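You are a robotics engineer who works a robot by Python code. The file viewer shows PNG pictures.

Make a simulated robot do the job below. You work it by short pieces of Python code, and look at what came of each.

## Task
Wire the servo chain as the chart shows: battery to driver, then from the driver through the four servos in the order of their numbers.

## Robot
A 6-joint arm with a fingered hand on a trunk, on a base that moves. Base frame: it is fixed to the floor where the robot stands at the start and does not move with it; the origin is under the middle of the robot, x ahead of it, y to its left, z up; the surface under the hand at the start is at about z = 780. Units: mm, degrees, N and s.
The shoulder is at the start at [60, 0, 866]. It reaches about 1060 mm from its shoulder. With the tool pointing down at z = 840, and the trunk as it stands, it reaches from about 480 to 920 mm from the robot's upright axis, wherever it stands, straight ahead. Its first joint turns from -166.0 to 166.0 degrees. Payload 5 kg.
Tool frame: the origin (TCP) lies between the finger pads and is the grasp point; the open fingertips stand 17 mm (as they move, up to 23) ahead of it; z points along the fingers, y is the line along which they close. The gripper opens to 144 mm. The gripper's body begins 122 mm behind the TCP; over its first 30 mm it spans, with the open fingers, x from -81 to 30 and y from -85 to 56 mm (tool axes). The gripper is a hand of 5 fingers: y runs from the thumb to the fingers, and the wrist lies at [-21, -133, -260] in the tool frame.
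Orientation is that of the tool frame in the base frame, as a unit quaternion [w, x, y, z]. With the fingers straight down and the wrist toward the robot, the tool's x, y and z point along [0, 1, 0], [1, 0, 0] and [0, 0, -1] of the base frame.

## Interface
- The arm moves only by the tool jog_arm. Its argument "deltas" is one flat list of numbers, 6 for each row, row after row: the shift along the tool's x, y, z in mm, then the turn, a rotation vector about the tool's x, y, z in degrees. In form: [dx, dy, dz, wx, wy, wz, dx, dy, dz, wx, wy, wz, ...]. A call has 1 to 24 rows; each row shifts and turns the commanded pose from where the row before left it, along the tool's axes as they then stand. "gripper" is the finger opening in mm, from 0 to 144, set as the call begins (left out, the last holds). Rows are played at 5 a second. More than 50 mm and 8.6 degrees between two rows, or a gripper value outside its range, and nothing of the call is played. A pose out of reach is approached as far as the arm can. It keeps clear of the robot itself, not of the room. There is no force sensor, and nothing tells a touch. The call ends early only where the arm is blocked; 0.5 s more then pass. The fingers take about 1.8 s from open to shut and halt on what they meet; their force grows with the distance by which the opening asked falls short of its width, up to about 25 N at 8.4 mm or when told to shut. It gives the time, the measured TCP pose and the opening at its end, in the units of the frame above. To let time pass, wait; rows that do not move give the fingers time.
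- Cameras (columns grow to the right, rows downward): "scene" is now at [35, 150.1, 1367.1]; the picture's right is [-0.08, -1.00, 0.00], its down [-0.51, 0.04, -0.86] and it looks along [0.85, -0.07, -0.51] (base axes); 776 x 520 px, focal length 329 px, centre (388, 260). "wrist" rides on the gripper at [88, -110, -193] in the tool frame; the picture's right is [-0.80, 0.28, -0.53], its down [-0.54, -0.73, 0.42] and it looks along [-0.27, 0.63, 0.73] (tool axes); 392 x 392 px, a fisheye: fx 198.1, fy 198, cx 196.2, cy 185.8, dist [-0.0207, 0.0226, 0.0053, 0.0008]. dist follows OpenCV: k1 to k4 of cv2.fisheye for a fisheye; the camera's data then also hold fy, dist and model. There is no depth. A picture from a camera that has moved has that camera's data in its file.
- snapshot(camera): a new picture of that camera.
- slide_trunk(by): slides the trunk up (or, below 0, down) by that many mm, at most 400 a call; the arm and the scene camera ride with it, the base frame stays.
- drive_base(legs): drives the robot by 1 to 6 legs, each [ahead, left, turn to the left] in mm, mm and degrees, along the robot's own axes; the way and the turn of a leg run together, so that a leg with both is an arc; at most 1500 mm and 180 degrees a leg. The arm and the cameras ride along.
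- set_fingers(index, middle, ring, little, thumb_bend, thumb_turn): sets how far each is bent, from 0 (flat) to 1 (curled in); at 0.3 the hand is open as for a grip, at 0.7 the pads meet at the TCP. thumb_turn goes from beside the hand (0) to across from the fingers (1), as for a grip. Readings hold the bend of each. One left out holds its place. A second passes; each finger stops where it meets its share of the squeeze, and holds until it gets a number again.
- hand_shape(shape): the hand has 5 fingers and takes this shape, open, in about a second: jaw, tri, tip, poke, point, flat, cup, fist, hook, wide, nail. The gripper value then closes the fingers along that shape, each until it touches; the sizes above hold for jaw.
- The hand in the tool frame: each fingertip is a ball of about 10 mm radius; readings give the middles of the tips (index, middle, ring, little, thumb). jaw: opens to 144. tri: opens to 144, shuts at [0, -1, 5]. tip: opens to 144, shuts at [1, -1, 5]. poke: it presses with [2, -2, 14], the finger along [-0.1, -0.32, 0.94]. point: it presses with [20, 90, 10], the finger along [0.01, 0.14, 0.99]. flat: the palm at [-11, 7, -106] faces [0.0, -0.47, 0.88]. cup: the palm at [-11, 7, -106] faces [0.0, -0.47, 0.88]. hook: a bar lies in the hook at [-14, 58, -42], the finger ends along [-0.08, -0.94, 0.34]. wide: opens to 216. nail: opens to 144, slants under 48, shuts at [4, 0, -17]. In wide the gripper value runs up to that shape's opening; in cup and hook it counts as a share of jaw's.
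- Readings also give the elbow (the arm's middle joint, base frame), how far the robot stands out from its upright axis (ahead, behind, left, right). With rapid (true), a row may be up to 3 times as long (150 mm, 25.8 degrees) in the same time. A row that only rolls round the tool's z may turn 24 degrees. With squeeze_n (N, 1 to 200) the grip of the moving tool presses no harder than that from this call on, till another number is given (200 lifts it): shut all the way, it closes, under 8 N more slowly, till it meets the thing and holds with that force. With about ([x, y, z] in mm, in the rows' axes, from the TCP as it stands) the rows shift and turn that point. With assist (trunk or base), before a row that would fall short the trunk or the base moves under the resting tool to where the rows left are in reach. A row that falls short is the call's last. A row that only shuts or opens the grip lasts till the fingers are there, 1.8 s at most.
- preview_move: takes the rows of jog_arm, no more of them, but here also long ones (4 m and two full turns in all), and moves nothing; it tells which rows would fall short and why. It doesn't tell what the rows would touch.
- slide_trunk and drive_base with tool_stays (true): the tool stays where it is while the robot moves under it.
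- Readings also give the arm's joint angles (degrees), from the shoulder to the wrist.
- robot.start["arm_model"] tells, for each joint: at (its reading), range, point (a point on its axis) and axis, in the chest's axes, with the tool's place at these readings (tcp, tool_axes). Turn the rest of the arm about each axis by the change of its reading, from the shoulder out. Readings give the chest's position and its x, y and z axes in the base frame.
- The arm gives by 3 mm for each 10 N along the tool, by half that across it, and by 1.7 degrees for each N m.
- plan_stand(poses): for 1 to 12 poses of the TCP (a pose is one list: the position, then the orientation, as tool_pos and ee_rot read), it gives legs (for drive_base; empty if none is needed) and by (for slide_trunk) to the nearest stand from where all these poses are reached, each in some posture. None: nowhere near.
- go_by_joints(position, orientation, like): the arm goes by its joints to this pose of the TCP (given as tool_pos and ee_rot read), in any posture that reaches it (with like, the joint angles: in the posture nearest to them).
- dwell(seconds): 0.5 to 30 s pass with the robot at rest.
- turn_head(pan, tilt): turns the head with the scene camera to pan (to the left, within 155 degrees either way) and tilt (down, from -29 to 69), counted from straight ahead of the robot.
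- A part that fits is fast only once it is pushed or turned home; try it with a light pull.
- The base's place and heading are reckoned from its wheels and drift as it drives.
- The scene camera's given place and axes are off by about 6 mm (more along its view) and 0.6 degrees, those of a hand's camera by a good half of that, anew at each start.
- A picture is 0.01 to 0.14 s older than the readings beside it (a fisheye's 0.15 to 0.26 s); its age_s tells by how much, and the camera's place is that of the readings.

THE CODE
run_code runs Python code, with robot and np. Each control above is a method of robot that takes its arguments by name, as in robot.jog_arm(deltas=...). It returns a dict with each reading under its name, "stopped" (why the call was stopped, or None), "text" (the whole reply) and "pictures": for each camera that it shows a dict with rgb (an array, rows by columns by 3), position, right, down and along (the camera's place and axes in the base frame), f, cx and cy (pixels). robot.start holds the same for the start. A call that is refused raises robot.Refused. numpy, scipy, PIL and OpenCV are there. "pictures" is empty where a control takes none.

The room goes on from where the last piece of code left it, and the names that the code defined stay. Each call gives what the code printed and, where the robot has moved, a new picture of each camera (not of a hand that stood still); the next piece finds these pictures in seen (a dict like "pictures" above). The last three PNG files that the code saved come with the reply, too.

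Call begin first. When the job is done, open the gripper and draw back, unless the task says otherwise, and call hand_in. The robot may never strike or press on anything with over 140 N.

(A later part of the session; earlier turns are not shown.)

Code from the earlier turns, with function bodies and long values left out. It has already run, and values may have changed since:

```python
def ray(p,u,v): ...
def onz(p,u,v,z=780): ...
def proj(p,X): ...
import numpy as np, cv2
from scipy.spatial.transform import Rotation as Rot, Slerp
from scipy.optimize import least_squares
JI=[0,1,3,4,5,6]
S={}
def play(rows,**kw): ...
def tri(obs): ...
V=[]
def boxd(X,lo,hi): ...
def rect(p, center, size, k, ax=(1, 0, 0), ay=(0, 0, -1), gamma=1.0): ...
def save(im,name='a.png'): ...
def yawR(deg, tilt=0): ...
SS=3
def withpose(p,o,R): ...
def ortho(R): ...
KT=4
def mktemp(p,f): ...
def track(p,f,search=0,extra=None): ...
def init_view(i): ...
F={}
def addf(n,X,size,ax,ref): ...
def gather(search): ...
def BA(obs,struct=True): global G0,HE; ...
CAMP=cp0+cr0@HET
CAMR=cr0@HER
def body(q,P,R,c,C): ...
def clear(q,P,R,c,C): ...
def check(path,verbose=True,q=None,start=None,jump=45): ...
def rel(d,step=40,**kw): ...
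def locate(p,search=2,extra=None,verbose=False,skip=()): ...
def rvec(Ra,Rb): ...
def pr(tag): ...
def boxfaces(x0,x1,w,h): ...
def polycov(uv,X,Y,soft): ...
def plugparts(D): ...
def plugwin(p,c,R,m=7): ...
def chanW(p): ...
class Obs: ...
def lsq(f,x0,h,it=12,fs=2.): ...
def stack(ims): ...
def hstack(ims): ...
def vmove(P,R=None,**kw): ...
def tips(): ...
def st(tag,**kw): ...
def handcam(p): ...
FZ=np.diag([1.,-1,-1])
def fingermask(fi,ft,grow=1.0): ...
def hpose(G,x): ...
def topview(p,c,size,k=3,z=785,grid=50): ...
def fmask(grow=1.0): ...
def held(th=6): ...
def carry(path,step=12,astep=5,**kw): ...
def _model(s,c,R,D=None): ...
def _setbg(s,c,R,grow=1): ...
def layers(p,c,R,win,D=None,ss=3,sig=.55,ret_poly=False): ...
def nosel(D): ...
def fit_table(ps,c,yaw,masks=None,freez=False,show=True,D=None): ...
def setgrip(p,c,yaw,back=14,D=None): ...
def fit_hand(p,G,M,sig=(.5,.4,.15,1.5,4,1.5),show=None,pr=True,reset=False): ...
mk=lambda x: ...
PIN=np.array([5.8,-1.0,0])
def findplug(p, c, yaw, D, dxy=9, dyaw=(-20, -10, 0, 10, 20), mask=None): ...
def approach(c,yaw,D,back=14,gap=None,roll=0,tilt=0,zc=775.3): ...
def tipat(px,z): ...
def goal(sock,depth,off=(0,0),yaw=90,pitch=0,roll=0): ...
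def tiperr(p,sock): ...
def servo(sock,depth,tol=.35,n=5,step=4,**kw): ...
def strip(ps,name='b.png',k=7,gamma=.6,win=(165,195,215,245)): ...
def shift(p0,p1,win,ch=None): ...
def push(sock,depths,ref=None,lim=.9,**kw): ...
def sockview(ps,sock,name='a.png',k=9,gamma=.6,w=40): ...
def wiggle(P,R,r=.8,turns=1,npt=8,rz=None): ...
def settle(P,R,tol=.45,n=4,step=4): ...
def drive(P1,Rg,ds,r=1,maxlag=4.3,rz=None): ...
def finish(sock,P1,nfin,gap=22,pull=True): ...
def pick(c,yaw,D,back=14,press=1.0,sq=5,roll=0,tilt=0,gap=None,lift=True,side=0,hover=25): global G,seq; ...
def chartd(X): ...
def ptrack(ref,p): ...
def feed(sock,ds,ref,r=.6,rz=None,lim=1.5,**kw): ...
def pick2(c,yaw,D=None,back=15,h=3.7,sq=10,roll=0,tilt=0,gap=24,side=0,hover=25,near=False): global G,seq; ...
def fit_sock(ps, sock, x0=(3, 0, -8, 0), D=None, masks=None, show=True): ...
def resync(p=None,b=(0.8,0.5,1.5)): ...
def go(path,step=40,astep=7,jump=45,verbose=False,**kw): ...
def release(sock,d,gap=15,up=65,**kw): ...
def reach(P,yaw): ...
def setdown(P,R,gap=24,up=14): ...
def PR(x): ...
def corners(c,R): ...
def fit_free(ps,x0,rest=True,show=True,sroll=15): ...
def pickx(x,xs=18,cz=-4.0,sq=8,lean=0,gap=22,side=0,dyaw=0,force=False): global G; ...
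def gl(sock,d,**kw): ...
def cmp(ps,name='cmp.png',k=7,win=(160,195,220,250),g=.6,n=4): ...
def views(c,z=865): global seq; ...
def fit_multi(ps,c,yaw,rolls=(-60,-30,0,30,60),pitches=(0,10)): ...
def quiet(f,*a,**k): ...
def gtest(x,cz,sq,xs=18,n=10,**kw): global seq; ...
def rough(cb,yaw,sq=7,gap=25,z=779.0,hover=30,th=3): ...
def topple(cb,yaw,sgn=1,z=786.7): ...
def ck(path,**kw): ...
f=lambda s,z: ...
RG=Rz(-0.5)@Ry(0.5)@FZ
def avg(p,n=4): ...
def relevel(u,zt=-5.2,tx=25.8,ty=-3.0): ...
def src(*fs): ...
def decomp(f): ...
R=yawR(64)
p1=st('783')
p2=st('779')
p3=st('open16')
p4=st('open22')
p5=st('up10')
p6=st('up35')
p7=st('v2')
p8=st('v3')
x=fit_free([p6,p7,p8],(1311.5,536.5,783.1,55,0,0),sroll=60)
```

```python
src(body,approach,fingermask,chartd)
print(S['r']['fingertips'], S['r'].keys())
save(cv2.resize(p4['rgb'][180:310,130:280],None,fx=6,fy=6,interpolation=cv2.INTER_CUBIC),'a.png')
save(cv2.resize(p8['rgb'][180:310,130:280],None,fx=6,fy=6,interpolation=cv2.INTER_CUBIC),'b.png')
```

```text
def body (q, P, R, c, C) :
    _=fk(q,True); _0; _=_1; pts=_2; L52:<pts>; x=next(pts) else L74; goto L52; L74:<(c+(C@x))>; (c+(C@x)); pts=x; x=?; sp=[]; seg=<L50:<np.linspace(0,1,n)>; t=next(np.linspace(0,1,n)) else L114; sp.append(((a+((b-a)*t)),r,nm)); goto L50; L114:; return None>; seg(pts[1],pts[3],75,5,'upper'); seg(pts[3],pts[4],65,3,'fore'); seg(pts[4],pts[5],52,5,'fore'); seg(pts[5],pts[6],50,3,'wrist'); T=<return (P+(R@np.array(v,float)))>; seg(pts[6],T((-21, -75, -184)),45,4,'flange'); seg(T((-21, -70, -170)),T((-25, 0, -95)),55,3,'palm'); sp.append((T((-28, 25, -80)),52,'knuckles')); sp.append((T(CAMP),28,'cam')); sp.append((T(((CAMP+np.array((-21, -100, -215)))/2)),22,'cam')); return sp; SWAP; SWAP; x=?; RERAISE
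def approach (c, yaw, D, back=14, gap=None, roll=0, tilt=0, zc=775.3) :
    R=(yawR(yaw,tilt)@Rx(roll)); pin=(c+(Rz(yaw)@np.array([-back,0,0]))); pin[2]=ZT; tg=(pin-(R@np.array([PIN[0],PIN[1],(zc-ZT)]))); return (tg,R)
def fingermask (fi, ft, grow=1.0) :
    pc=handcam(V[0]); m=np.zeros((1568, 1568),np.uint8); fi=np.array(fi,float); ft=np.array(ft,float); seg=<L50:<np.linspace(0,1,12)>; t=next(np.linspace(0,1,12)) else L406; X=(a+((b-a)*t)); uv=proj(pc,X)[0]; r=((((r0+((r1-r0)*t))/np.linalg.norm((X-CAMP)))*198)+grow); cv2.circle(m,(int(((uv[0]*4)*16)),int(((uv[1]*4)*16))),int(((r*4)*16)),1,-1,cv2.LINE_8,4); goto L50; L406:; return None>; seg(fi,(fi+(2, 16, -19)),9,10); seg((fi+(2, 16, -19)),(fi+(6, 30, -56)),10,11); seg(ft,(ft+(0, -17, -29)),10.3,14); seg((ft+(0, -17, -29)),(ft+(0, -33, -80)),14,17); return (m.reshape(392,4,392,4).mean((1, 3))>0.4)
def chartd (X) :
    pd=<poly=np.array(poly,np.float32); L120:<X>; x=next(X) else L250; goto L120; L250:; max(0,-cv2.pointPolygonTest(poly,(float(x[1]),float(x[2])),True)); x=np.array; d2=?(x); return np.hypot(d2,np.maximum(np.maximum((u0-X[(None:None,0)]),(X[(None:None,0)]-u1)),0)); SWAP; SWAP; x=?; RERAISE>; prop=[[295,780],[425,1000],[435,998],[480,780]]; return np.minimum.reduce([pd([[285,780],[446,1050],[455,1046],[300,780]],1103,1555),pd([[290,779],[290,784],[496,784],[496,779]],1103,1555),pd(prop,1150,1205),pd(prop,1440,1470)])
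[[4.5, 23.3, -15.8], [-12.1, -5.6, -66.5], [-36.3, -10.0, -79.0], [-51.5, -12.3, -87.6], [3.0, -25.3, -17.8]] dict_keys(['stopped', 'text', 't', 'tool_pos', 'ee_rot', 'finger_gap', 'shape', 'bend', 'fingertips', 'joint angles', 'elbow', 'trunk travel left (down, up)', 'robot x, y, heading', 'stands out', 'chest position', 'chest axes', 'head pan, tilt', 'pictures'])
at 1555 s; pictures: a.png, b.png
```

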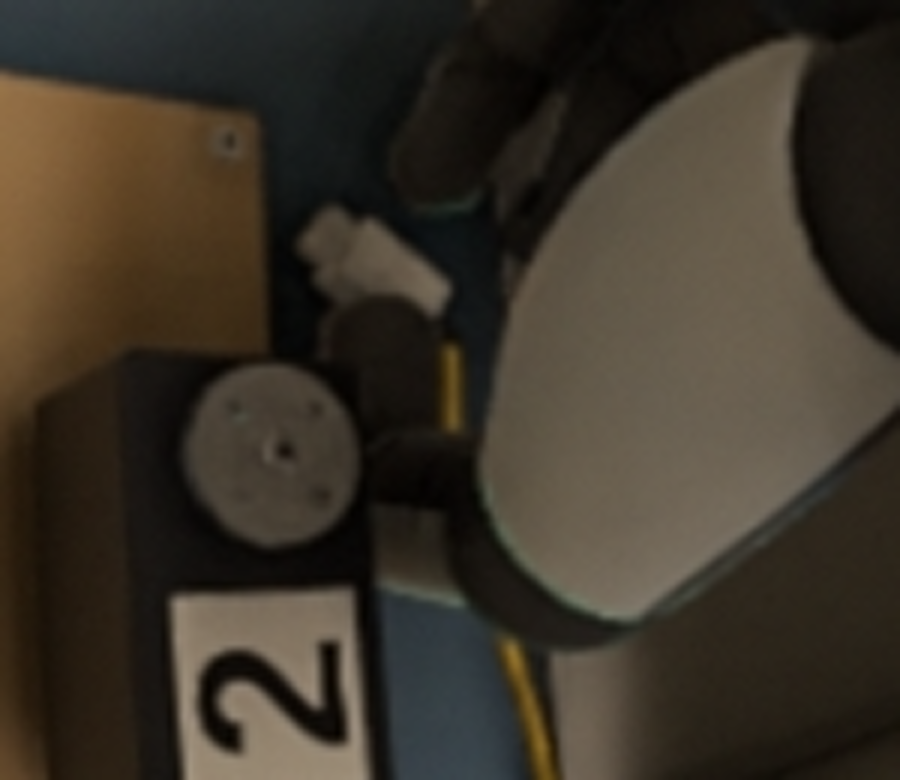

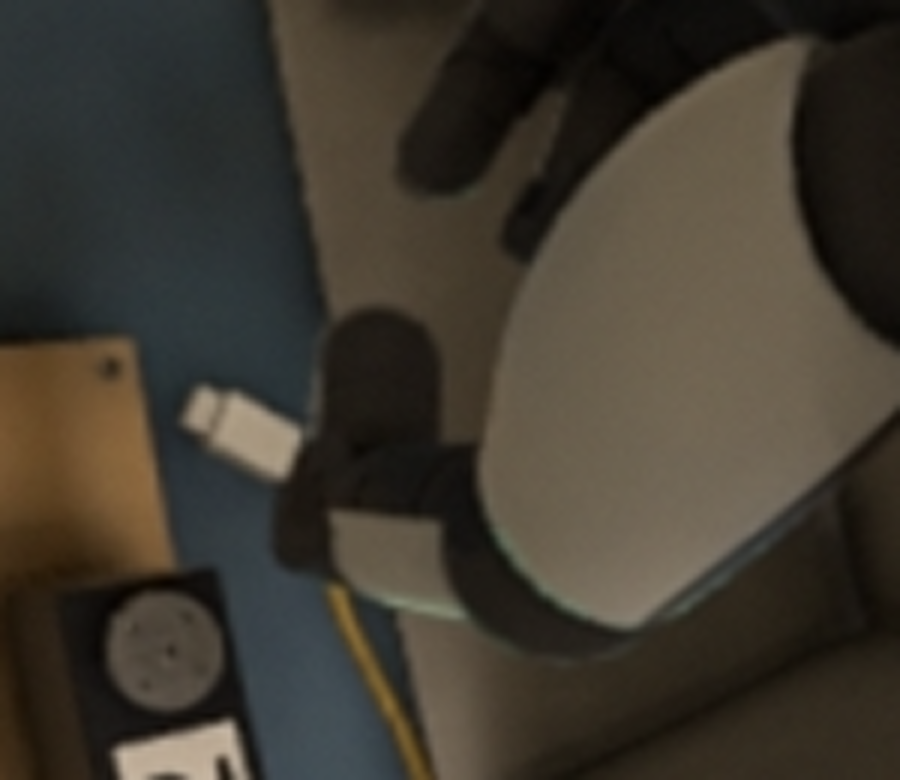

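```python
seq=[]
cb=np.array((1314.95,538.65))-11*np.array((np.cos(np.radians(56)),np.sin(np.radians(56))))
R=yawR(68); P=np.array([cb[0],cb[1],778.8])-R@np.array([3.8,-0.5,0])
print(P, ck([(P+(0,0,30)-S['bias'],R),(P-S['bias'],R)]))
vmove(P+(0,0,30),R,step=12,gripper=24); p=st('hov'); S['bias']=p['Pv']-S['cmd'][0]
vmove(P+(0,0,7),R,step=6); p=st('pre'); S['bias']=p['Pv']-S['cmd'][0]
vmove(P,R,step=2); p=st('down')
play([[0]*6],gripper=0,squeeze_n=6); p=st('shut')
if held(4):
    R=yawR(70)
    vmove(P+(20,2,1.0),R,step=4); p=st('moved')
    vmove(P+(20,2,0),R,step=4)
    play([[0]*6],gripper=22); p=st('open')
    rel((0,0,20),step=5); p=st('up')
cmp(seq[2:],'a.png',k=6,n=3)
x=fit_free([p],(P[0]+20+15*np.cos(np.radians(70)),P[1]+2+15*np.sin(np.radians(70)),783.3,68,0,0))
```

```text
[1307.83896493  525.81998476  778.8       ] (False, ['[1310.  525.  810.] q [  3.  39. 100. -60.  73. 115.] err 0.0 jump 13', '  [1310.  525.  780.] q [  3.  43.  99. -60.  70. 118.] err 0.0 jump 3', "  {'table': (27, 'knuckles'), 'board': (5, 'palm'), 'wall': (183, 'cam'), 'rwall': (180, 'knuckles'), 'chart': (23, 'fore')} False"])
hov [1308.58  525.61  808.55] [0.15 0.11 0.1 ] ([4.2, 22.0, -15.7], [2.5, -23.1, -17.8], 25.3)
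pre [1307.64  526.69  785.66] [0.16 0.21 0.13] ([4.2, 22.0, -15.7], [2.5, -23.1, -17.8], 25.3)
down [1307.11  525.93  779.17] [0.29 0.1  0.11] ([4.2, 22.0, -15.7], [2.5, -23.1, -17.8], 25.3)
shut [1307.17  525.86  779.79] [0.18 0.14 0.15] ([5.7, 11.9, -15.9], [3.1, -17.2, -18.0], 6.5)
moved [1327.47  527.96  781.47] [-0.04  0.27 -0.09] ([5.7, 11.9, -15.9], [3.3, -17.3, -16.6], 6.2)
open [1327.78  528.65  780.5 ] [-0.03  0.32 -0.14] ([2.4, 21.9, -15.2], [3.1, -23.0, -16.5], 21.8)
up [1328.3   528.41  800.37] [-0.03  0.21 -0.1 ] ([2.4, 21.9, -15.2], [3.1, -23.0, -16.5], 21.8)
free [1327.37  541.1   787.79   65.64  -10.9    -5.04] zmin 779.12
at 1569 s; pictures: scene, wrist, a.png, f.png
```

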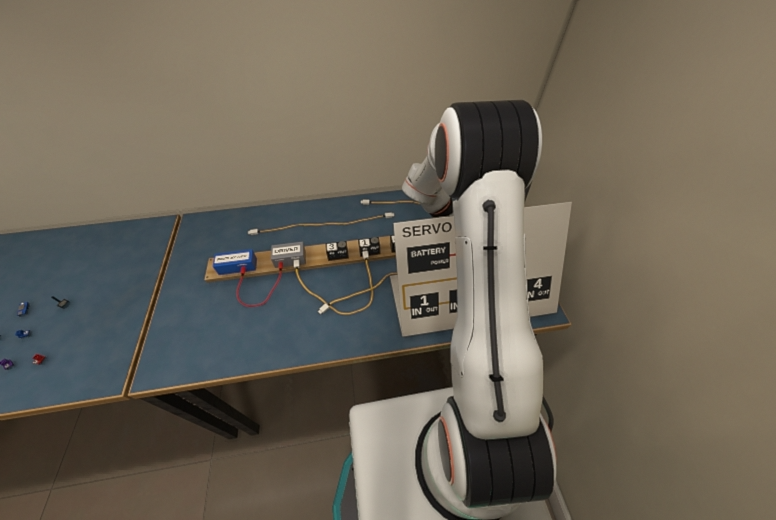

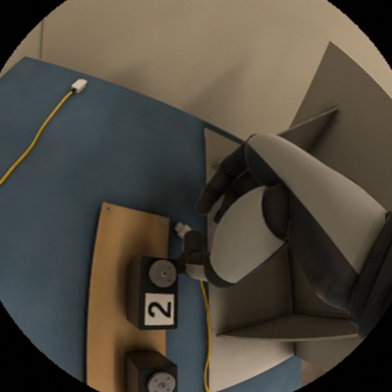

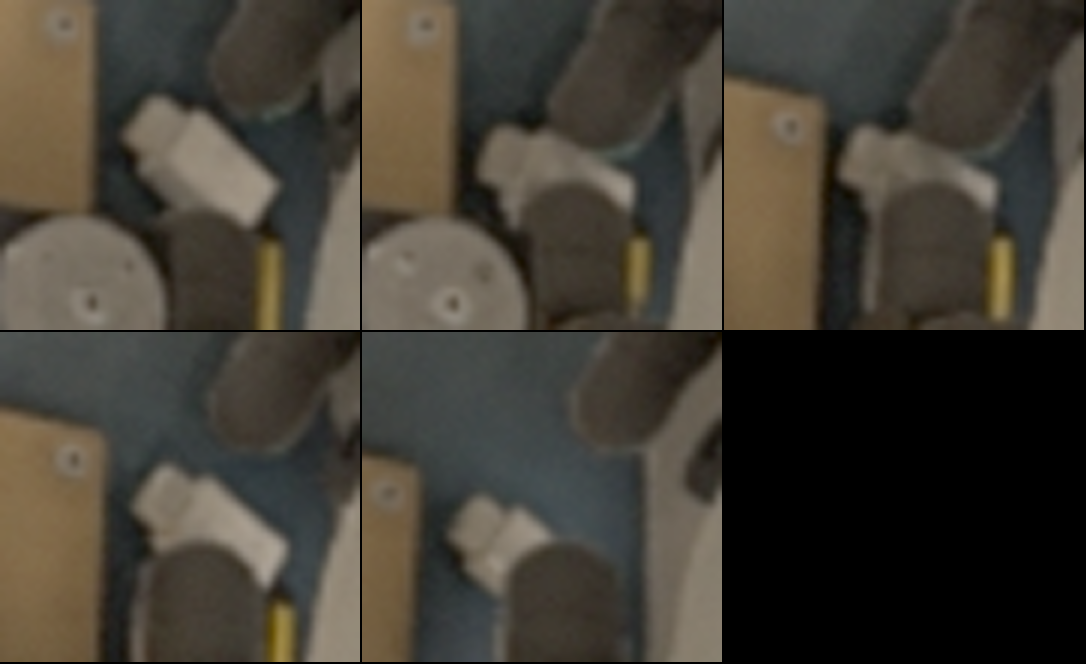

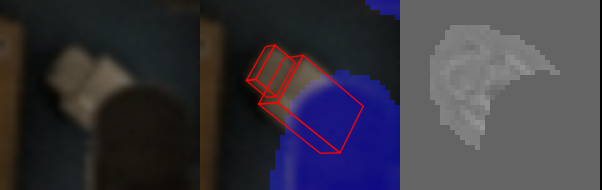

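```python
pa=seq[-2]; pb=seq[-1]
go([(np.array((1335,528,850))-S['bias'],yawR(55))],step=15); pc_=st('v')
go([(np.array((1310,532,850))-S['bias'],yawR(80))],step=15); pd_=st('v')
x=fit_free([pa,pb,pc_,pd_],x)
```

```text
v [1334.56  528.12  851.3 ] [0.2  0.09 0.48] ([2.4, 21.9, -15.2], [3.1, -23.0, -16.5], 21.8)
v [1310.23  532.16  850.5 ] [0.08 0.14 0.09] ([2.4, 21.9, -15.2], [3.1, -23.0, -16.5], 21.8)
free [1328.44  539.    784.37   60.67   -1.91   -3.22] zmin 779.25
at 1573 s; pictures: scene, wrist, f.png
```

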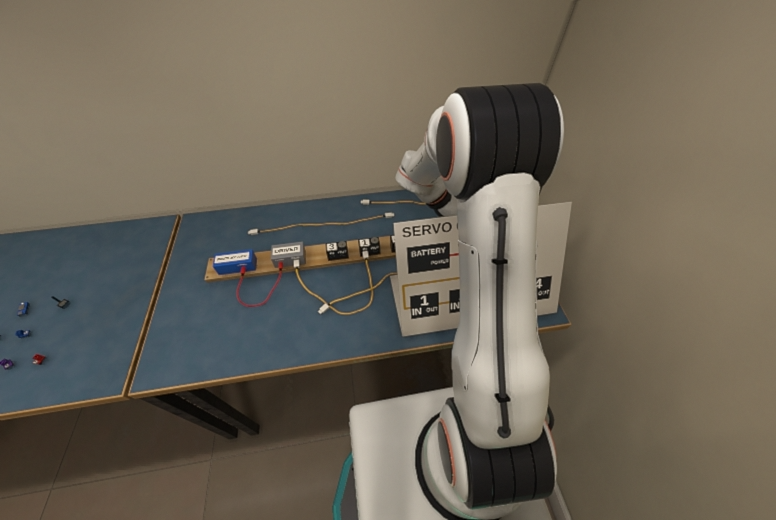

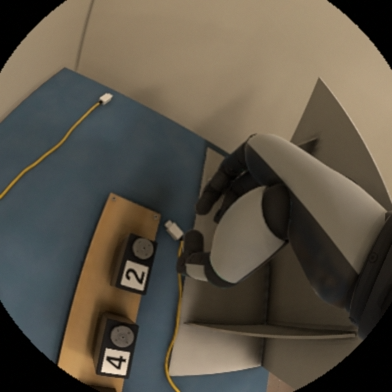

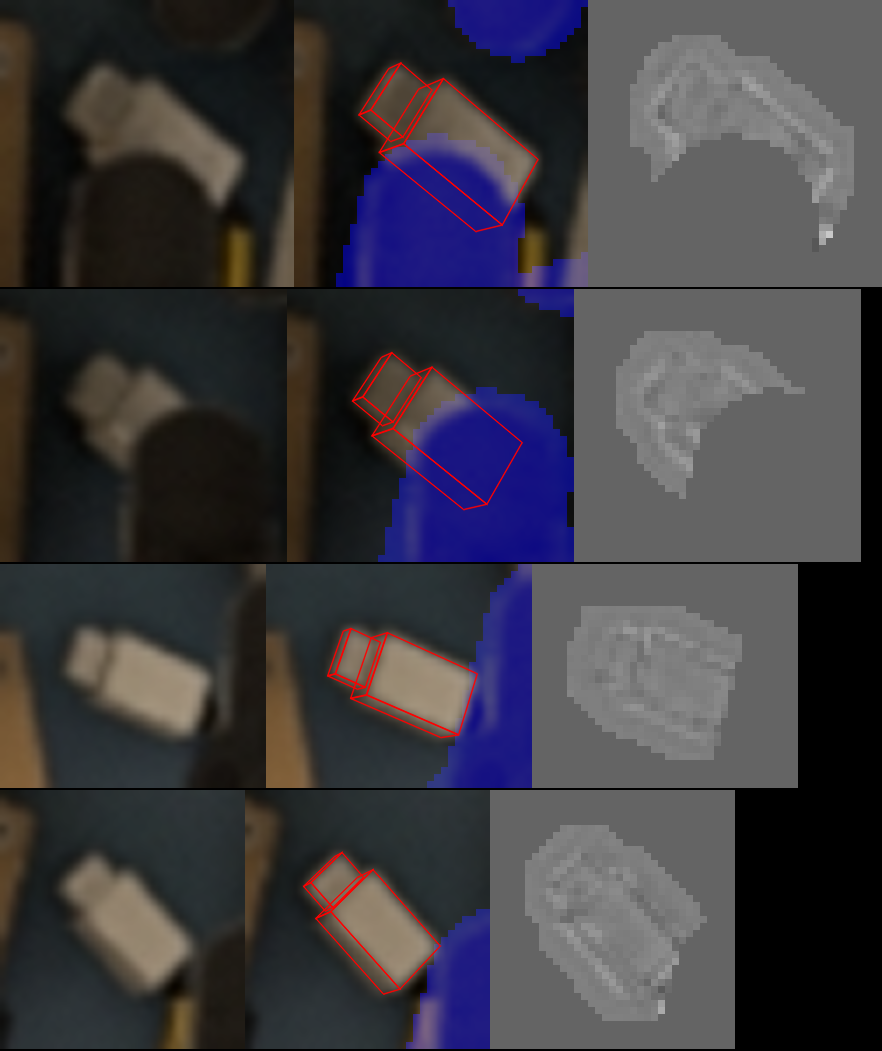

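```python
for k,f in F.items(): print(k,np.round(f['X'],1),[kk for kk in f.keys()] if k==list(F)[0] else '')
for q in (p4,pa,pb,pc_,pd_):
    q2=locate(q,verbose=True); print(q['Pv'].round(2),(q['Pv']-q['P']).round(2),q['nf'])
src(track)
```

```text
fBP [700.8 568.  823.1] ['X', 'size', 'ax', 'ref', 'T']
fDP [803.7 568.  823.4] 
fDB [847.8 568.  823.1] 
f3I [951.  568.  822.9] 
f3O [981.1 568.  822.9] 
f1I [1045.9  568.   822.9] 
f1O [1075.9  568.   822.9] 
f4I [1139.9  568.   824.4] 
f4O [1170.   568.   824.4] 
tB0 [643.  590.6 838.4] 
tB1 [674.4 590.7 838.3] 
tB2 [707.  590.8 838.2] 
tD0 [798.4 598.1 838.1] 
tD1 [826.  598.5 838. ] 
tD2 [852.7 598.6 838. ] 
t3 [952.9 585.4 838. ] 
t1 [1048.4  585.8  838. ] 
t4 [1142.9  585.1  838.2] 
t2 [1237.8  585.6  838.3] 
['t2'] [-0.01 -0.01  0.   -0.    0.   -0.  ] 0.0
[1310.16  524.34  779.28] [-1.44 -0.28 -0.52] 1
['t2'] [-0.01  0.03 -0.01 -0.   -0.    0.  ] 0.0
[1327.78  528.65  780.5 ] [-1.74  0.94  1.5 ] 1
['t2'] [-0.04  0.02 -0.   -0.   -0.    0.  ] 0.0
[1328.3   528.41  800.37] [0.66 0.56 0.77] 1
['t2'] [-0.02  0.01 -0.   -0.   -0.    0.  ] 0.0
[1334.56  528.12  851.3 ] [-1.41  0.64 -1.1 ] 2
['t4', 't2'] [ 0.    0.01 -0.01  0.01 -0.01 -0.02] 0.2
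[1310.23  532.16  850.5 ] [-1.51  1.15 -0.1 ] 2
def track (p, f, search=0, extra=None) :
    _=f['ax']; ax=_0; ay=_1; nrm=np.cross(ay,ax); X=f['X']; _=f['size']; w=_0; h=_1; o=p['position']; dv=(o-X); cosv=((nrm@dv)/np.linalg.norm(dv)); if_false (cosv<0.25) ->L188; return None; L188:; L216:<(-1, 0, 1)>; a=next((-1, 0, 1)) else L292; L228:<(-1, 0, 1)>; b=next((-1, 0, 1)) else L284; goto L228; L284:; ((X+(((ax*a)*w)/2))+(((ay*b)*h)/2)); goto L216; L292:<a>; a; b=proj; a=p; cs=?(?,b); _=np.maximum((np.floor(cs.min(0)).astype(int)-3),0); x0=_0; y0=_1; _=np.minimum((np.ceil(cs.max(0)).astype(int)+3),392); x1=_0; y1=_1; if_true ((x1-x0)<8) ->L738; if_true ((y1-y0)<8) ->L738; if_false ((camR(p).T@(X-o))[2]<0) ->L740; L738:; return None; L740:; D=(RAYS[((y0*SS):(y1*SS),(x0*SS):(x1*SS))]@camR(p).T); t=(((X-o)@nrm)/(D@nrm)); G=((o+(D*t[(Ellipsis, None)]))-X); a=(G@ax); b=(G@ay); I=cv2.remap(f['T'],((((a+(w/2))+3)*KT)-0.5).astype(np.float32),((((b+(h/2))+3)*KT)-0.5).astype(np.float32),cv2.INTER_LINEAR,borderMode=cv2.BORDER_REPLICATE); ins=((np.abs(a)<(w/2))&(np.abs(b)<(h/2))).astype(np.float32); I=gaussian_filter(I,(0.45*SS)); sh=((y1-y0),SS,(x1-x0),SS); I=I.reshape(sh).mean((1, 3)); m=(ins.reshape(sh).mean((1, 3))>0.7); n0=m.sum(); UNARY_INVERT; bad=(VALID|HAND); if_none extra ->L1696; bad=(bad|extra); L1696:; UNARY_INVERT; m=(m&=bad[(y0:y1,x0:x1)]); full=cv2.contourArea(cv2.convexHull(cs.astype(np.float32))); if_true (m.sum()<40) ->L1996; if_true (m.sum()<(0.75*n0)) ->L1996; if_false (m.sum()<(0.6*full)) ->L1998; L1996:; return None; L1998:; g=gaussian_filter(gray(p),0.5); I=gaussian_filter(I,0.5); _=np.nonzero(m); ys=_0; xs=_1; Iv=I[m]; ys=(ys+y0); xs=(xs+x0); samp=<return cv2.remap(g,(xs+d[0]).astype(np.float32)[None],(ys+d[1]).astype(np.float32)[None],cv2.INTER_CUBIC,borderMode=cv2.BORDER_REPLICATE)[0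]>; d=np.zeros(2); if_false search ->L2496; best=-2; L2272:; dx=next(np.arange(-search,(search+0.1),1)) else L2492; L2332:; dy=next(np.arange(-search,(search+0.1),1)) else L2484; cc=np.corrcoef(samp((dx,dy)),Iv)[(0, 1)]; if_true (cc>best) ->L2420; goto L2332; L2420:; best=cc; d=np.array([dx,dy],float); goto L2332; L2484:; goto L2272; L2492:; L2496:; _=np.gradient(I); gy=_0; gx=_1; lap=cv2.Laplacian(I,cv2.CV_32F); A_=np.stack([Iv,np.ones_like(Iv),gx[m],gy[m],lap[m],(xs-xs.mean()),(ys-ys.mean())],1); L2820:<range(12)>; it=next(range(12)) else L3094; y=samp(d); co=np.linalg.lstsq(A_,y,rcond=None)[0]; if_false (co[0]<=0.1) ->L2932; return None; L2932:; st=(-co[2:4]/co[0]); d=(d+np.clip(st,-0.7,0.7)); if_true (np.abs(st).max()<0.01) ->L3090; goto L2820; L3090:; goto L3098; L3094:; L3098:; res=(y-(A_@co)); cc=np.corrcoef(y,Iv)[(0, 1)]; cov=((((np.linalg.inv((A_.T@A_))[(2:4,2:4)]*res.var())/(co[0]**2))*5)+(np.eye(2)*0.0016)); return dict(uv=(proj(p,X)[0]+d),d=d,cc=cc,L=np.linalg.cholesky(np.linalg.inv(cov)).T,sig=np.sqrt(np.diag(cov))); SWAP; SWAP; b=?; a=?; RERAISE
at 1573 s; pictures: none, as the robot has not moved
```

```python
import types
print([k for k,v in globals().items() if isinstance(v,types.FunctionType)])
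print({k:(F['t2'][k] if k not in('T','ref') else getattr(F['t2'][k],'shape',type(F['t2'][k]))) for k in F['t2']},KT,SS)
src(rect,withpose,handcam)
```

```text
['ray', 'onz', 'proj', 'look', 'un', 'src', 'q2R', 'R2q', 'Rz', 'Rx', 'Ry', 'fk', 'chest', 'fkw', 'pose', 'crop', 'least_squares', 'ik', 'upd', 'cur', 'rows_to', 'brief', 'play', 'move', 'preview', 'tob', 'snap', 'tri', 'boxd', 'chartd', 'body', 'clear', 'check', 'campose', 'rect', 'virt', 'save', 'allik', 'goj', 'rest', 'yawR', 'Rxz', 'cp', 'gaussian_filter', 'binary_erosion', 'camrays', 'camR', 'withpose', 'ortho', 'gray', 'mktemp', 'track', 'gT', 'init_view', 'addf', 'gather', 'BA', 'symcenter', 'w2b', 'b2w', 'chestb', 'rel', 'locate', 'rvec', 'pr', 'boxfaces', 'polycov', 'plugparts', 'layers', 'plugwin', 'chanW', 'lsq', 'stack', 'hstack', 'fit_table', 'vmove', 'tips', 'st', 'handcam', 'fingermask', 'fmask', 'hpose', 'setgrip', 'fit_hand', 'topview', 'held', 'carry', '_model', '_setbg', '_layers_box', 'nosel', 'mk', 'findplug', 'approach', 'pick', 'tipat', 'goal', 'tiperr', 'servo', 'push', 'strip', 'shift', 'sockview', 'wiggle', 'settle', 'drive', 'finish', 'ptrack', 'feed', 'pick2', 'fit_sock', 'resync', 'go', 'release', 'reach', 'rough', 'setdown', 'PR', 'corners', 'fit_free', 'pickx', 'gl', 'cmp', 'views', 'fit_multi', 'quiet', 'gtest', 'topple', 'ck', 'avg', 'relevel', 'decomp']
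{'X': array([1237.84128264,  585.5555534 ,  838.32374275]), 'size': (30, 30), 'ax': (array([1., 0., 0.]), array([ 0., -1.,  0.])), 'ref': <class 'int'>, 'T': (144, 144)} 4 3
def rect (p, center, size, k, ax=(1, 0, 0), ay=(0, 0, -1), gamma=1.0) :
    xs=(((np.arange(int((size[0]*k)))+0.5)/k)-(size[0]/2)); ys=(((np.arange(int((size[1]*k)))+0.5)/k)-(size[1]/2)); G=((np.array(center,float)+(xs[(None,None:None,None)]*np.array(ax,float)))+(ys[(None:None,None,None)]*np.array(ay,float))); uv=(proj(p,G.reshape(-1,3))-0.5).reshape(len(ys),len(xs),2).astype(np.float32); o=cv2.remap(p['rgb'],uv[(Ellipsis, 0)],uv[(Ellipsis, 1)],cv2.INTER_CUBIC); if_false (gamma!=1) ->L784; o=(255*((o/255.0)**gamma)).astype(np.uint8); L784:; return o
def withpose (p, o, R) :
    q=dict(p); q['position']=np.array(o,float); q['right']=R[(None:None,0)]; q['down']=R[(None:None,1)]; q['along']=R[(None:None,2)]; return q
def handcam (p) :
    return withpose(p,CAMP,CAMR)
at 1573 s; pictures: none, as the robot has not moved
```

```python
src(addf,mktemp,gather,BA,init_view,tri,onz,fit_table)
print(len(V))
```

```text
def addf (n, X, size, ax, ref) :
    F[n]=dict(X=np.array(X,float),size=size,ax=ax,ref=ref); mktemp(W[ref],F[n]); return None
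def mktemp (p, f) :
    q=dict(p); q['rgb']=gray(p); f['T']=rect(q,f['X'],((f['size'][0]+6),(f['size'][1]+6)),KT,f['ax'][0],f['ax'][1]); return None
def gather (search) :
    obs=[]; L36:<enumerate(W)>; _=next(enumerate(W)) else L318; i=_0; p=_1; if_false (i<2) ->L62; goto L36; L62:; L102:<F.items()>; _=next(F.items()) else L310; n=_0; f=_1; if_false (np.linalg.norm((p['position']-f['X']))>420) ->L204; goto L102; L204:; t=track(p,f,search); if_true t ->L246; goto L102; L246:; if_true (t['cc']>0.85) ->L268; goto L102; L268:; obs.append((i,n,t)); goto L102; L310:; goto L36; L318:; return obs
def BA (obs, struct=True) :
    names=list(F); nv=len(W); nf=len(names); L160:<obs>; o=next(obs) else L178; goto L160; L178:<o[0]>; o[0]; o=np.array; oi=?(o); L240:<obs>; o=next(obs) else L290; goto L240; L290:<names.index(o[1])>; names.index(o[1]); o=np.array; oj=?(o); L352:<obs>; o=next(obs) else L376; goto L352; L376:<o[2]['uv']>; o[2]['uv']; o=np.array; UV=?(o); L438:<obs>; o=next(obs) else L462; goto L438; L462:<o[2]['L']>; o[2]['L']; o=np.array; L=?(o); L532:<W>; p=next(W) else L564; goto L532; L564:<camR(p)>; camR(p); p=np.array; R0=?(p); L634:<V>; p=next(V) else L684; goto L634; L684:<ortho(camR(p))>; ortho(camR(p)); p=np.array; RV=?(p); L754:<V>; p=next(V) else L772; goto L754; L772:<p['position']>; p['position']; p=np.array; PV=?(p); L872:<W>; p=next(W) else L934; goto L872; L934:<np.r_[(p['position'],0,0,0)]>; np.r_[(p['position'],0,0,0)]; p=np.array; L1022:<names>; n=next(names) else L1056; goto L1022; L1056:<F[n]['X']>; F[n]['X']; n=np.array; x0=?[(?,np.r_(p).ravel()(n).ravel(),HE,G0[0],G0[1])]; ident=dict(V[0]); ident=withpose(ident,(0, 0, 0),np.eye(3)); L1316:<range(nv)>; i=next(range(nv)) else L1352; if_false (i in moving) ->L1344; goto L1346; L1344:<1.5>; L1346:<0.7>;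 goto L1316; L1352:<1.5+*0.7>; 1.5+*0.7; i=i; sp=np.array([]); L1432:<range(nv)>; i=next(range(nv)) else L1468; if_false (i in moving) ->L1460; goto L1462; L1460:<0.2>; L1462:<0.08>; goto L1432; L1468:<0.2+*0.08>; 0.2+*0.08; i=i; sr=np.array([]); ix=<return names.index(n)>; un_=<c=x[None:(nv*6)].reshape(nv,6); X=x[(nv*6):((nv*6)+(nf*3))].reshape(nf,3); return (c,(R0@Rot.from_rotvec(np.radians(c[(None:None,3:None)])).as_matrix()),X,x[-12:-6],[x[-6:-3],x[-3:None]])>; parts=<_=un_(x); c=_0; R=_1; X=_2; he=_3; G=_4; Xc=np.einsum('nij,ni->nj',R[oi],(X[oj]-c[(oi,None:3)])); e=(proj(ident,Xc)-UV); L180:<(0, 1)>; g=next((0, 1)) else L222; goto L180; L222:<Rz(G[g][0])>; Rz(G[g][0]); g=np.array; Rg=?(g)[grp]; L298:<(0, 1)>; g=next((0, 1)) else L338; goto L298; L338:<[G[g][1],G[g][2],0]>; [G[g][1],G[g][2],0]; g=np.array; tg=?(g)[grp]; Pp=((np.einsum('nij,nj->ni',Rg,((PV+(RV@he[None:3]))-PIV))+PIV)+tg); Rp=((Rg@RV)@Rot.from_rotvec(np.radians(he[3:None])).as_matrix()); ep=(c[(None:None,None:3)]-Pp); er=np.degrees(Rot.from_matrix((np.swapaxes(Rp,1,2)@R)).as_rotvec()); L790:<names>; n=next(names) else L836; if_true (n[0]=='f') ->L816; goto L790; L816:<[]>; goto L790; L836:<ix(n)>; ix(n); fr=n; n=?; L858:<names>; n=next(names) else L904; if_true (n[0]=='t') ->L884; goto L858; L884:<[]>; goto L858; L904:<ix(n)>; ix(n); tp=n; n=?; st=np.r_[(((X[(fr,1)]-568)/0.1),((X[(ix('f3I'),0)]-951)/0.01),((X[(tp,2)]-X[(tp,2)].mean())/0.15),(he[None:3]/3),(he[3:None]/0.4))]; return (e,ep,er,st); SWAP; SWAP; g=?; RERAISE; SWAP; SWAP; g=?; RERAISE; SWAP; SWAP; n=?; RERAISE; SWAP; SWAP; n=?; RERAISE>; f=<_=parts(x); e=_0; ep=_1; er=_2; st=_3; return np.r_[(np.einsum('nij,nj->ni',L,e).ravel(),(ep/sp[(None:None,None)]).ravel(),(er/sr[(None:None,None)]).ravel(),st)]>; o=least_squares(f,x0,loss='soft_l1',f_scale=2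,x_scale='jac',max_nfev=40); _=un_(o.x); c=_0; R=_1; X=_2; HE=_3; G0=_4; _=parts(o.x); e=_0; ep=_1; er=_2; st=_3; L1696:<range(nv)>; i=next(range(nv)) else L1776; W[i]=withpose(W[i],c[(i,None:3)],R[i]); goto L1696; L1776:; L1802:<enumerate(names)>; _=next(enumerate(names)) else L1872; j=_0; n=_1; F[n]['X']=X[j].copy(); goto L1802; L1872:; L2190:<G0>; g=next(G0) else L2234; goto L2190; L2234:<g.round(2)>; g.round(2); g='G'; ?(print,'obs',len(obs),'px rms',np.sqrt((e**2).mean()).round(3),'med',np.median(np.abs(e)).round(3),'HE',HE.round(2),g); return (e,ep,er); SWAP; SWAP; o=?; RERAISE; SWAP; SWAP; o=?; RERAISE; SWAP; SWAP; o=?; RERAISE; SWAP; SWAP; o=?; RERAISE; SWAP; SWAP; p=?; RERAISE; SWAP; SWAP; p=?; RERAISE; SWAP; SWAP; p=?; RERAISE; SWAP; SWAP; p=?; RERAISE; SWAP; SWAP; n=?; RERAISE; SWAP; SWAP; i=?; RERAISE; SWAP; SWAP; i=?; RERAISE; SWAP; SWAP; g=?; RERAISE
def init_view (i) :
    p=V[i]; return withpose(p,gT(G0[grp[i]],p['position']),(Rz(G0[grp[i]][0])@ortho(camR(p))))
def tri (obs) :
    A_=np.zeros((3, 3)); b=np.zeros(3); L90:<obs>; _=next(obs) else L286; p=_0; _=_1; u=_0; v=_1; d=ray(p,u,v); M=(np.eye(3)-np.outer(d,d)); A_=(A_+=M); b=(b+=(M@np.array(p['position']))); goto L90; L286:; X=np.linalg.solve(A_,b); L368:<obs>; _=next(obs) else L474; p=_0; uv=_1; goto L368; L474:; (proj(p,X)[0]-uv).round(1).tolist(); uv=X; p=uv; return (?,p); SWAP; SWAP; uv=?; p=?; RERAISE
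def onz (p, u, v, z=780) :
    d=ray(p,u,v); o=np.array(p['position']); return (o+((d*(z-o[2]))/d[2]))
def fit_table (ps, c, yaw, masks=None, freez=False, show=True, D=None) :
    c=np.array(c,float); if_true masks ->L104; masks; L104:<([None]*len(ps))>; masks=([None]*len(ps)); L140:<zip(ps,masks)>; _=next(zip(ps,masks)) else L198; p=_0; m=_1; goto L140; L198:<Obs(p,c,Rz(yaw),m,D)>; Obs(p,c,Rz(yaw),m,D); SWAP; m=p; p=m; O=?; x=np.r_[(c,yaw)]; z0=c[2]; L280:<range(3)>; it=next(range(3)) else L466; _=lsq(<L78:<O>; o=next(O) else L152; goto L78; L152:<o.res(x[None:3],Rz(x[3]))>; o.res(x[None:3],Rz(x[3])); o=np.concatenate; if_false freez ->L216; return ?[((np.r_(o)/10),((x[2]-z0)/3))]; L216:; return ?[(?,(?/0.01))]; SWAP; SWAP; o=?; RERAISE>,x,(([0.15]*3)+[0.7])); x=_0; r_=_1; cov=_2; L380:<zip(ps,masks)>; _=next(zip(ps,masks)) else L450; p=_0; m=_1; goto L380; L450:<Obs(p,x[None:3],Rz(x[3]),m,D)>; Obs(p,x[None:3],Rz(x[3]),m,D); SWAP; m=p; p=m; O=?; goto L280; L466:; if_false (show is True) ->L620; L514:<O>; o=next(O) else L590; goto L514; L590:<o.show(x[None:3],Rz(x[3]),10)>; o.show(x[None:3],Rz(x[3]),10); o=stack; ?(save(o),'f.png'); goto L760; L620:; if_false (show not is False) ->L760; L666:<O>; o=next(O) else L742; goto L666; L742:<o.show(x[None:3],Rz(x[3]),10)>; o.show(x[None:3],Rz(x[3]),10); o=show.extend; ?(o); L760:; print('fit',x.round(2),'rms',(r_.std()*10).round(1)); return (x[None:3],x[3]); SWAP; SWAP; m=?; p=?; RERAISE; SWAP; SWAP; m=?; p=?; RERAISE; SWAP; SWAP; o=?; RERAISE; SWAP; SWAP; o=?; RERAISE
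29
at 1573 s; pictures: none, as the robot has not moved
```

```python
VV=[p4,p6,p7,p8,pa,pc_,pd_]
for P,yaw in [((1290,560,880),90),((1240,560,880),90),((1200,580,885),110),((1290,600,885),120),((1370,580,880),100),((1360,545,860),75)]:
    ok=go([(np.array(P)-S['bias'],yawR(yaw))],step=20)
    if ok: q=st('v'); VV.append(q); print(q['nf'])
save(topview(VV[7],(1220,595),(280,110),k=5,z=791,grid=20),'a.png')
save(topview(VV[7],(1220,595),(280,110),k=5,z=846,grid=20),'b.png')
```

```text
v [1292.56  559.87  881.82] [-0.01  0.12  0.03] ([2.4, 21.9, -15.2], [3.1, -23.0, -16.5], 21.8)
2
v [1241.73  558.96  881.25] [-0.07  0.03  0.04] ([2.4, 21.9, -15.2], [3.1, -23.0, -16.5], 21.8)
3
v [1201.5   579.79  886.19] [0.2  0.13 0.27] ([2.4, 21.9, -15.2], [3.1, -23.0, -16.5], 21.8)
2
v [1290.5   600.97  886.32] [-0.03 -0.09  0.19] ([2.4, 21.9, -15.2], [3.1, -23.0, -16.5], 21.8)
2
v [1370.74  580.7   879.98] [0.03 0.34 0.22] ([2.4, 21.9, -15.2], [3.1, -23.0, -16.5], 21.8)
1
v [1360.23  544.48  862.27] [0.09 0.18 0.12] ([2.4, 21.9, -15.2], [3.1, -23.0, -16.5], 21.8)
1
at 1583 s; pictures: scene, wrist, a.png, b.png
```

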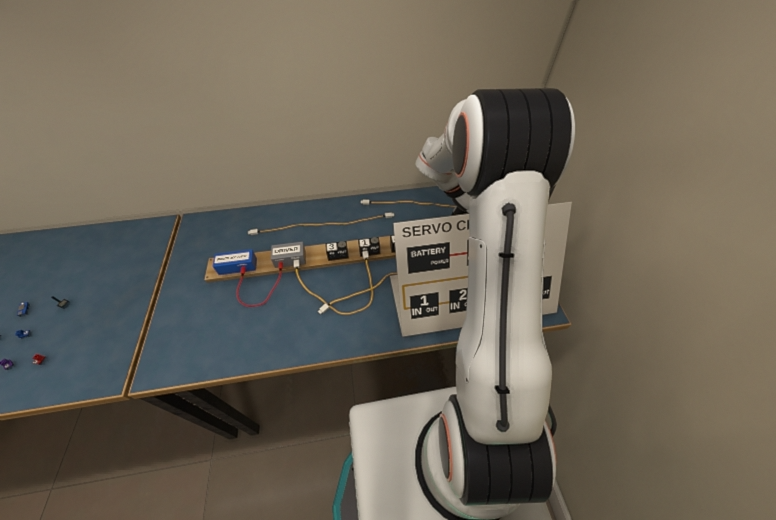

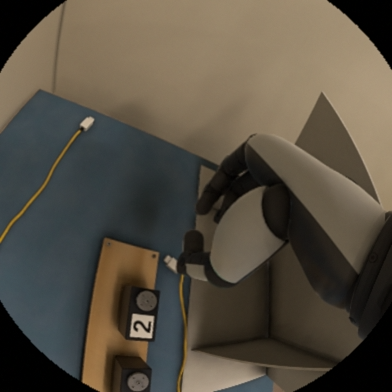

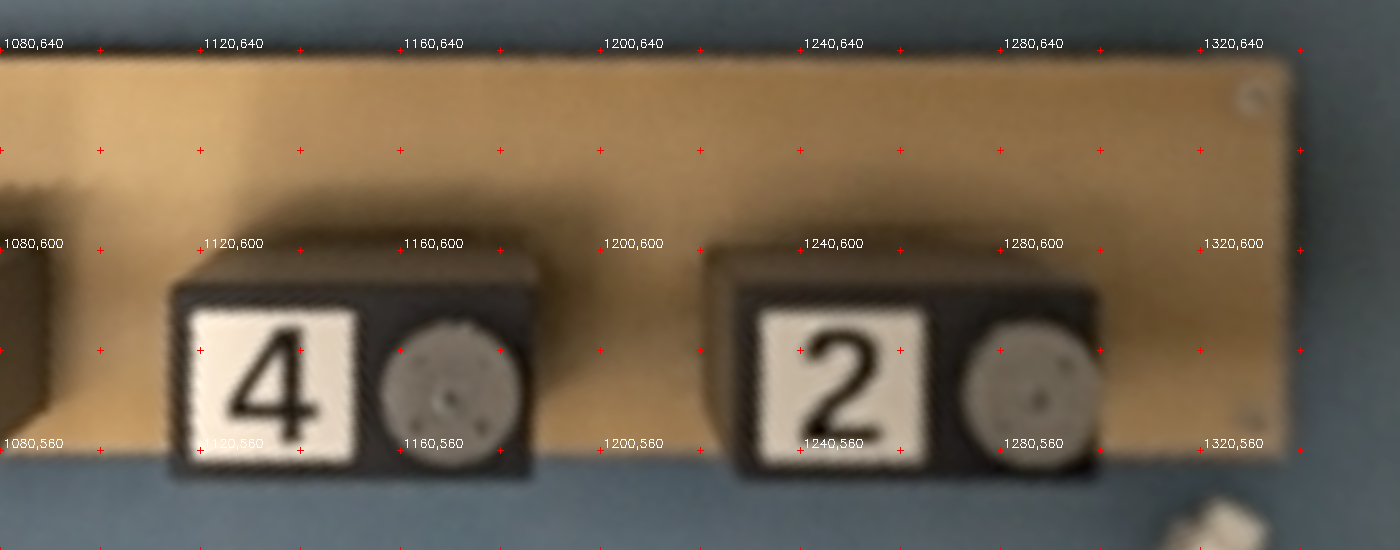

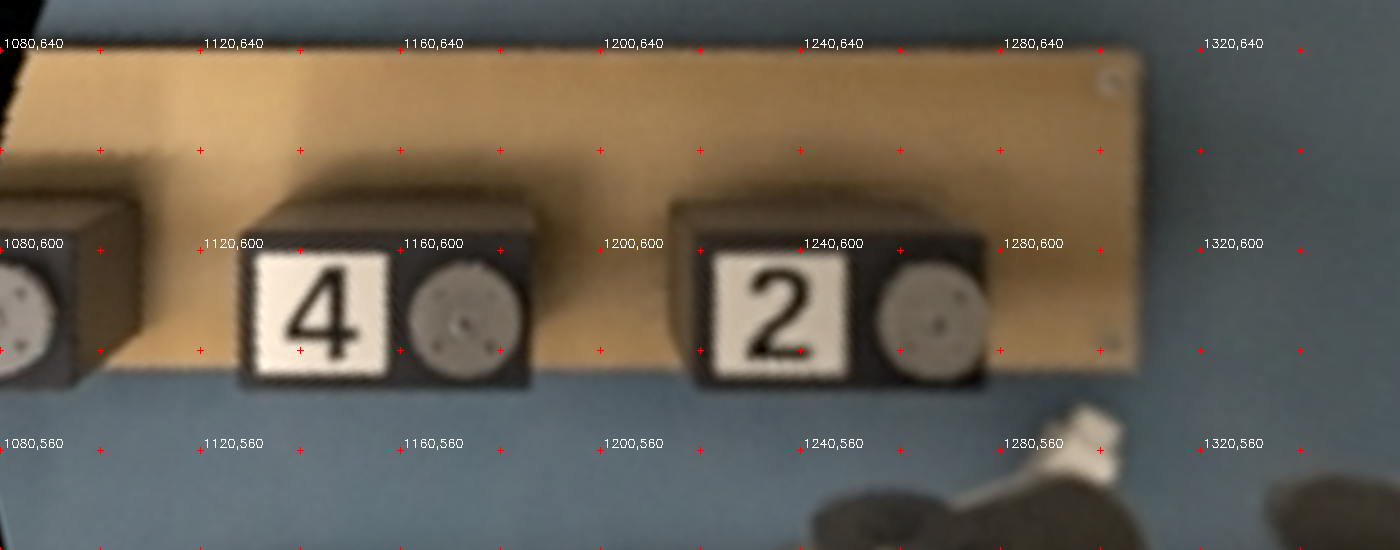

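```python
ax_=F['t2']['ax']
NF={'cF':dict(X=np.array([1335.,561.,791.1]),size=(22,22),ax=ax_,ref=-1),'cR':dict(X=np.array([1335.,635.,791.1]),size=(22,22),ax=ax_,ref=-1)}
for f in NF.values(): mktemp(pa,f)
def miniBA(VV,NF,it=2):
    VV=list(VV); names=list(NF)
    base=[(np.array(q['P'])+np.array(q['R'])@CAMP, ortho(np.array(q['R'])@CAMR)) for q in VV]
    ident=withpose(VV[0],(0,0,0),np.eye(3))
    for k in range(it):
        obs=[]
        for i,q in enumerate(VV):
            for n,f in list(F.items())+list(NF.items()):
                if n in F and n in NF and f is F[n]: continue
                if np.linalg.norm(q['position']-f['X'])>420: continue
                t=track(q,f,2 if k==0 else 0)
                if t and t['cc']>0.9: obs.append((i,n,t))
        nv=len(VV)
        def res(x,full=False):
            c=x[:nv*6].reshape(nv,6); X=x[nv*6:-3].reshape(-1,3); b=x[-3:]
            r=[]
            for i,n,t in obs:
                R=base[i][1]@Rot.from_rotvec(np.radians(c[i,3:])).as_matrix()
                Xf=X[names.index(n)] if n in NF else F[n]['X']
                e=proj(ident,((Xf-base[i][0]-c[i,:3])@R)[None])[0]-t['uv']
                r.append(e if full else t['L']@e)
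            if full: return r
            return np.r_[np.ravel(r),((c[:,:3]-b)/0.7).ravel(),(c[:,3:]/0.07).ravel(),b/3,[(X[j,2]-NF[n].get('z0',X[j,2]))/0.4 for j,n in enumerate(names)]]
        x0=np.r_[np.array([np.r_[q['position']-b[0],0,0,0] for q,b in zip(VV,base)]).ravel(),np.ravel([NF[n]['X'] for n in names]),0,0,0]
        o=least_squares(res,x0,loss='soft_l1',f_scale=2); x=o.x
        c=x[:nv*6].reshape(nv,6)
        for j,n in enumerate(names): NF[n]['X']=x[nv*6:-3].reshape(-1,3)[j].copy()
        for i in range(nv):
            VV[i]=withpose(VV[i],base[i][0]+c[i,:3],base[i][1]@Rot.from_rotvec(np.radians(c[i,3:])).as_matrix())
        print({n:NF[n]['X'].round(2) for n in names},'b',x[-3:].round(2))
    e=res(x,True)
    for i in range(nv): print(i,c[i].round(2),[(n,e[k].round(2).tolist()) for k,(j,n,t) in enumerate(obs) if j==i])
    return VV
for f in NF.values(): f['z0']=791.1
VV2=miniBA(VV,NF)
```

```text
{'cF': array([1334.91,  560.63,  790.88]), 'cR': array([1333.82,  635.15,  793.43])} b [-1.31  0.91  0.32]
{'cF': array([1334.86,  560.65,  790.89]), 'cR': array([1333.58,  635.11,  793.8 ])} b [-1.35  0.85  0.18]
0 [-1.33  0.15  0.15  0.01 -0.06 -0.12] [('t2', [0.02, -0.01]), ('cF', [-0.05, -0.04]), ('cR', [-0.02, 0.03])]
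1 [-1.96  1.44  0.71  0.02 -0.09 -0.12] [('t2', [0.02, -0.0]), ('cF', [-0.01, -0.25]), ('cR', [-0.03, 0.03])]
2 [-1.29  1.12  0.85  0.03 -0.03 -0.01] [('t2', [0.01, 0.0]), ('cR', [-0.02, -0.02])]
3 [-2.45  0.71  0.03  0.07 -0.04 -0.07] [('t4', [0.04, -0.05]), ('t2', [-0.04, 0.09]), ('cR', [0.0, -0.11])]
4 [-1.74  0.78  1.38 -0.04 -0.02 -0.2 ] [('t2', [0.01, -0.05]), ('cF', [0.07, 0.03]), ('cR', [-0.1, 0.01])]
5 [-1.44  0.64 -0.96  0.03  0.02  0.07] [('t4', [0.0, -0.02]), ('t2', [-0.01, 0.04]), ('cF', [-0.54, -0.17]), ('cR', [0.11, -0.06])]
6 [-1.52  1.13  0.14 -0.   -0.05 -0.09] [('t4', [0.01, 0.01]), ('t2', [-0.02, -0.02]), ('cF', [-0.02, -0.14]), ('cR', [0.0, 0.04])]
7 [-1.65  0.33  0.09 -0.01 -0.02 -0.04] [('t4', [0.01, 0.01]), ('t2', [-0.02, -0.01]), ('cF', [-0.35, -0.12]), ('cR', [0.17, 0.03])]
8 [-0.94  0.91 -0.29  0.04 -0.05 -0.01] [('t1', [0.0, -0.01]), ('t4', [0.0, 0.02]), ('t2', [0.0, -0.02]), ('cF', [-0.45, 0.12]), ('cR', [0.04, -0.05])]
9 [ 0.99 -0.06 -0.04  0.06  0.   -0.14] [('t1', [0.04, 0.02]), ('t4', [-0.04, -0.04]), ('cR', [0.08, 0.05])]
10 [-0.54  2.25  0.26  0.02  0.04  0.03] [('t4', [-0.0, 0.0]), ('t2', [-0.01, -0.02]), ('cR', [0.14, 0.11])]
11 [-0.58  1.13  0.39 -0.01  0.18  0.1 ] [('t2', [-0.03, -0.0]), ('cR', [0.15, -0.02])]
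12 [-2.28  0.79 -0.27 -0.04  0.01  0.02] [('t2', [-0.01, 0.01]), ('cF', [-0.54, -0.19]), ('cR', [0.09, 0.0])]
at 1583 s; pictures: none, as the robot has not moved
```

```python
src(clear,check,boxd,relevel,go)
print(PIN, JI if 'JI' in globals() else None, RG.round(3), FZ.round(3))
```

```text
def clear (q, P, R, c, C) :
    sp=body(q,P,R,c,C); L72:<sp>; s_=next(sp) else L90; goto L72; L90:<s_[0]>; s_[0]; s_=np.array; X=?(s_); L152:<sp>; s_=next(sp) else L170; goto L152; L170:<s_[1]>; s_[1]; s_=np.array; rr=?(s_); D={('table', 'board', 'wall', 'rwall', 'chart'):boxd(X,(-900, 260, 740),(1570, 890, 780)),boxd(X,(600, 555, 780),(1330, 640, 846)),(858-X[(None:None,1)]),(1555-X[(None:None,0)]),chartd(X)}; L366:<D.items()>; _=next(D.items()) else L502; k=_0; v=_1; MAP_ADD; goto L366; L502:; (int((v-rr).min()),sp[int((v-rr).argmin())][2]); v=k; k={}; return k; SWAP; v; SWAP; s_=?; RERAISE; SWAP; SWAP; s_=?; RERAISE; SWAP; SWAP; v=?; k=?; RERAISE
def check (path, verbose=True, q=None, start=None, jump=45) :
    _=chestb(); c=_0; C=_1; if_not_none q ->L94; goto L96; L94:; L96:<q>; q=q; if_true start ->L132; start; L132:<cur()>; _=cur(); P0=_0; R0=_1; worst={}; ok=True; L150:<path>; _=next(path) else L1174; P1=_0; R1=_1; P1=np.array(P1,float); rv=Rot.from_matrix((R0.T@R1)).as_rotvec(); n=int(max(1,(np.linalg.norm((P1-P0))/40),(np.degrees(np.linalg.norm(rv))/8))); mj=0; me=0; L562:<range(1,(n+1))>; k=next(range(1,(n+1))) else L976; P=(P0+(((P1-P0)*k)/n)); R=(R0@Rot.from_rotvec(((rv*k)/n)).as_matrix()); _=ik(P,R,q,c,C); q2=_0; e=_1; mj=max(mj,np.abs((q2-q)).max()); me=max(me,e); q=q2; L896:<clear(q,P,R,c,C).items()>; _=next(clear(q,P,R,c,C).items()) else L968; kk=_0; v=_1; if_true (kk not in worst) ->L954; if_true (v[0]<worst[kk][0]) ->L954; goto L896; L954:; worst[kk]=v; goto L896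; L968:; np.array(S['r']['joint angles']); goto L562; L976:; if_false verbose ->L1138; print(' ',P1.round(),'q',q[JI].round(),'err',round(me,1),'jump',round(mj)); L1138:; if_true (me>1) ->L1160; if_false (mj>jump) ->L1164; L1160:; ok=False; L1164:; R0=R1; P0=P1; goto L150; L1174:; if_false ok ->L1264; ok; L1264:; ok=(<RETURN_GENERATOR; L10:<.0>; v=next(.0) else L32; YIELD_VALUE; v[0]; goto L10; L32:; return None; RERAISE>(worst.values()())>5); if_true verbose ->L1294; if_true ok ->L1318; L1294:<min>; print(' ',worst,ok); L1318:<min>; return ok
def boxd (X, lo, hi) :
    d=np.maximum(np.maximum((np.array(lo)-X),(X-np.array(hi))),0); return np.linalg.norm(d,axis=1)
def relevel (u, zt=-5.2, tx=25.8, ty=-3.0) :
    Pn=np.array([(u-ty),(572.3-tx),846.0]); vmove(Pn,Rg,step=4); p=st('over'); S['bias']=(p['Pv']-S['cmd'][0]); Pn[2]=(840+zt); vmove(Pn,Rg,step=3); p=st('touch'); zt=(p['Pv'][2]-840); vmove((Pn+(0, 0, 4)),Rg,step=4); vmove((Pn+(0, -10.5, 10)),Rg,step=6); p=st('clear'); S['bias']=(p['Pv']-S['cmd'][0]); return (p,zt)
def go (path, step=40, astep=7, jump=45, verbose=False, **kw) :
    if_true check(path,verbose,jump=jump) ->L78; print('REFUSED'); check(path,True,jump=jump); return False; L78:; L82:<path>; _=next(path) else L124; P=_0; R=_1; move(*(P,R),**{('step', 'astep'):step,astep}+*kw); goto L82; L124:; return True
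[ 5.8 -1.   0. ] [0, 1, 3, 4, 5, 6] [[ 1.    -0.009 -0.009]
 [-0.009 -1.     0.   ]
 [-0.009  0.    -1.   ]] [[ 1.  0.  0.]
 [ 0. -1.  0.]
 [ 0.  0. -1.]]
at 1583 s; pictures: none, as the robot has not moved
```

```python
BOX=[((585,558,779),(1338,638,791)),((615,568,791),(875,630,839))]+[((c-31,568,791),(c+31,604,846)) for c in (966,1061,1156,1251)]
def clear(q,P,R,c,C):
    sp=body(q,P,R,c,C); X=np.array([s_[0] for s_ in sp]); rr=np.array([s_[1] for s_ in sp])
    D=dict(table=boxd(X,(-900,260,740),(1570,890,780)),board=np.minimum.reduce([boxd(X,*b) for b in BOX]),wall=858-X[:,1],rwall=1555-X[:,0],chart=chartd(X))
    return {k:(int((v-rr).min()),sp[int((v-rr).argmin())][2]) for k,v in D.items()}
hc=handcam(V[0])
for px in [(176,270),(176,262),(180,254),(184,245),(184,236)]:
    d=ray(hc,*px)
    print(px,[(CAMP+d*(z-CAMP[2])/d[2]).round(1).tolist() for z in (-20,-35,-50,-65)])
for X in [(3,-25.3,-17.8),(3,-42,-47),(3,-58,-98)]: print(X,proj(hc,np.array([X],float))[0].round(1))
save(hstack([cv2.resize((255*(q['rgb'][200:300,150:240]/255.)**0.55).astype(np.uint8),None,fx=8,fy=8,interpolation=cv2.INTER_CUBIC) for q in (VV[8],p)]),'a.png')
```

```text
(176, 270) [[13.4, -62.9, -20.0], [19.9, -66.8, -35.0], [26.3, -70.8, -50.0], [32.7, -74.8, -65.0]]
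(176, 262) [[16.3, -55.6, -20.0], [22.5, -60.2, -35.0], [28.7, -64.8, -50.0], [34.9, -69.4, -65.0]]
(180, 254) [[15.3, -46.3, -20.0], [21.6, -51.7, -35.0], [27.9, -57.1, -50.0], [34.1, -62.6, -65.0]]
(184, 245) [[14.7, -35.7, -20.0], [21.0, -42.1, -35.0], [27.3, -48.4, -50.0], [33.7, -54.8, -65.0]]
(184, 236) [[18.1, -27.0, -20.0], [24.1, -34.1, -35.0], [30.1, -41.2, -50.0], [36.2, -48.3, -65.0]]
(3, -25.3, -17.8) [195.3 241.7]
(3, -42, -47) [207.1 251.2]
(3, -58, -98) [244.7 259. ]
at 1583 s; pictures: a.png
```

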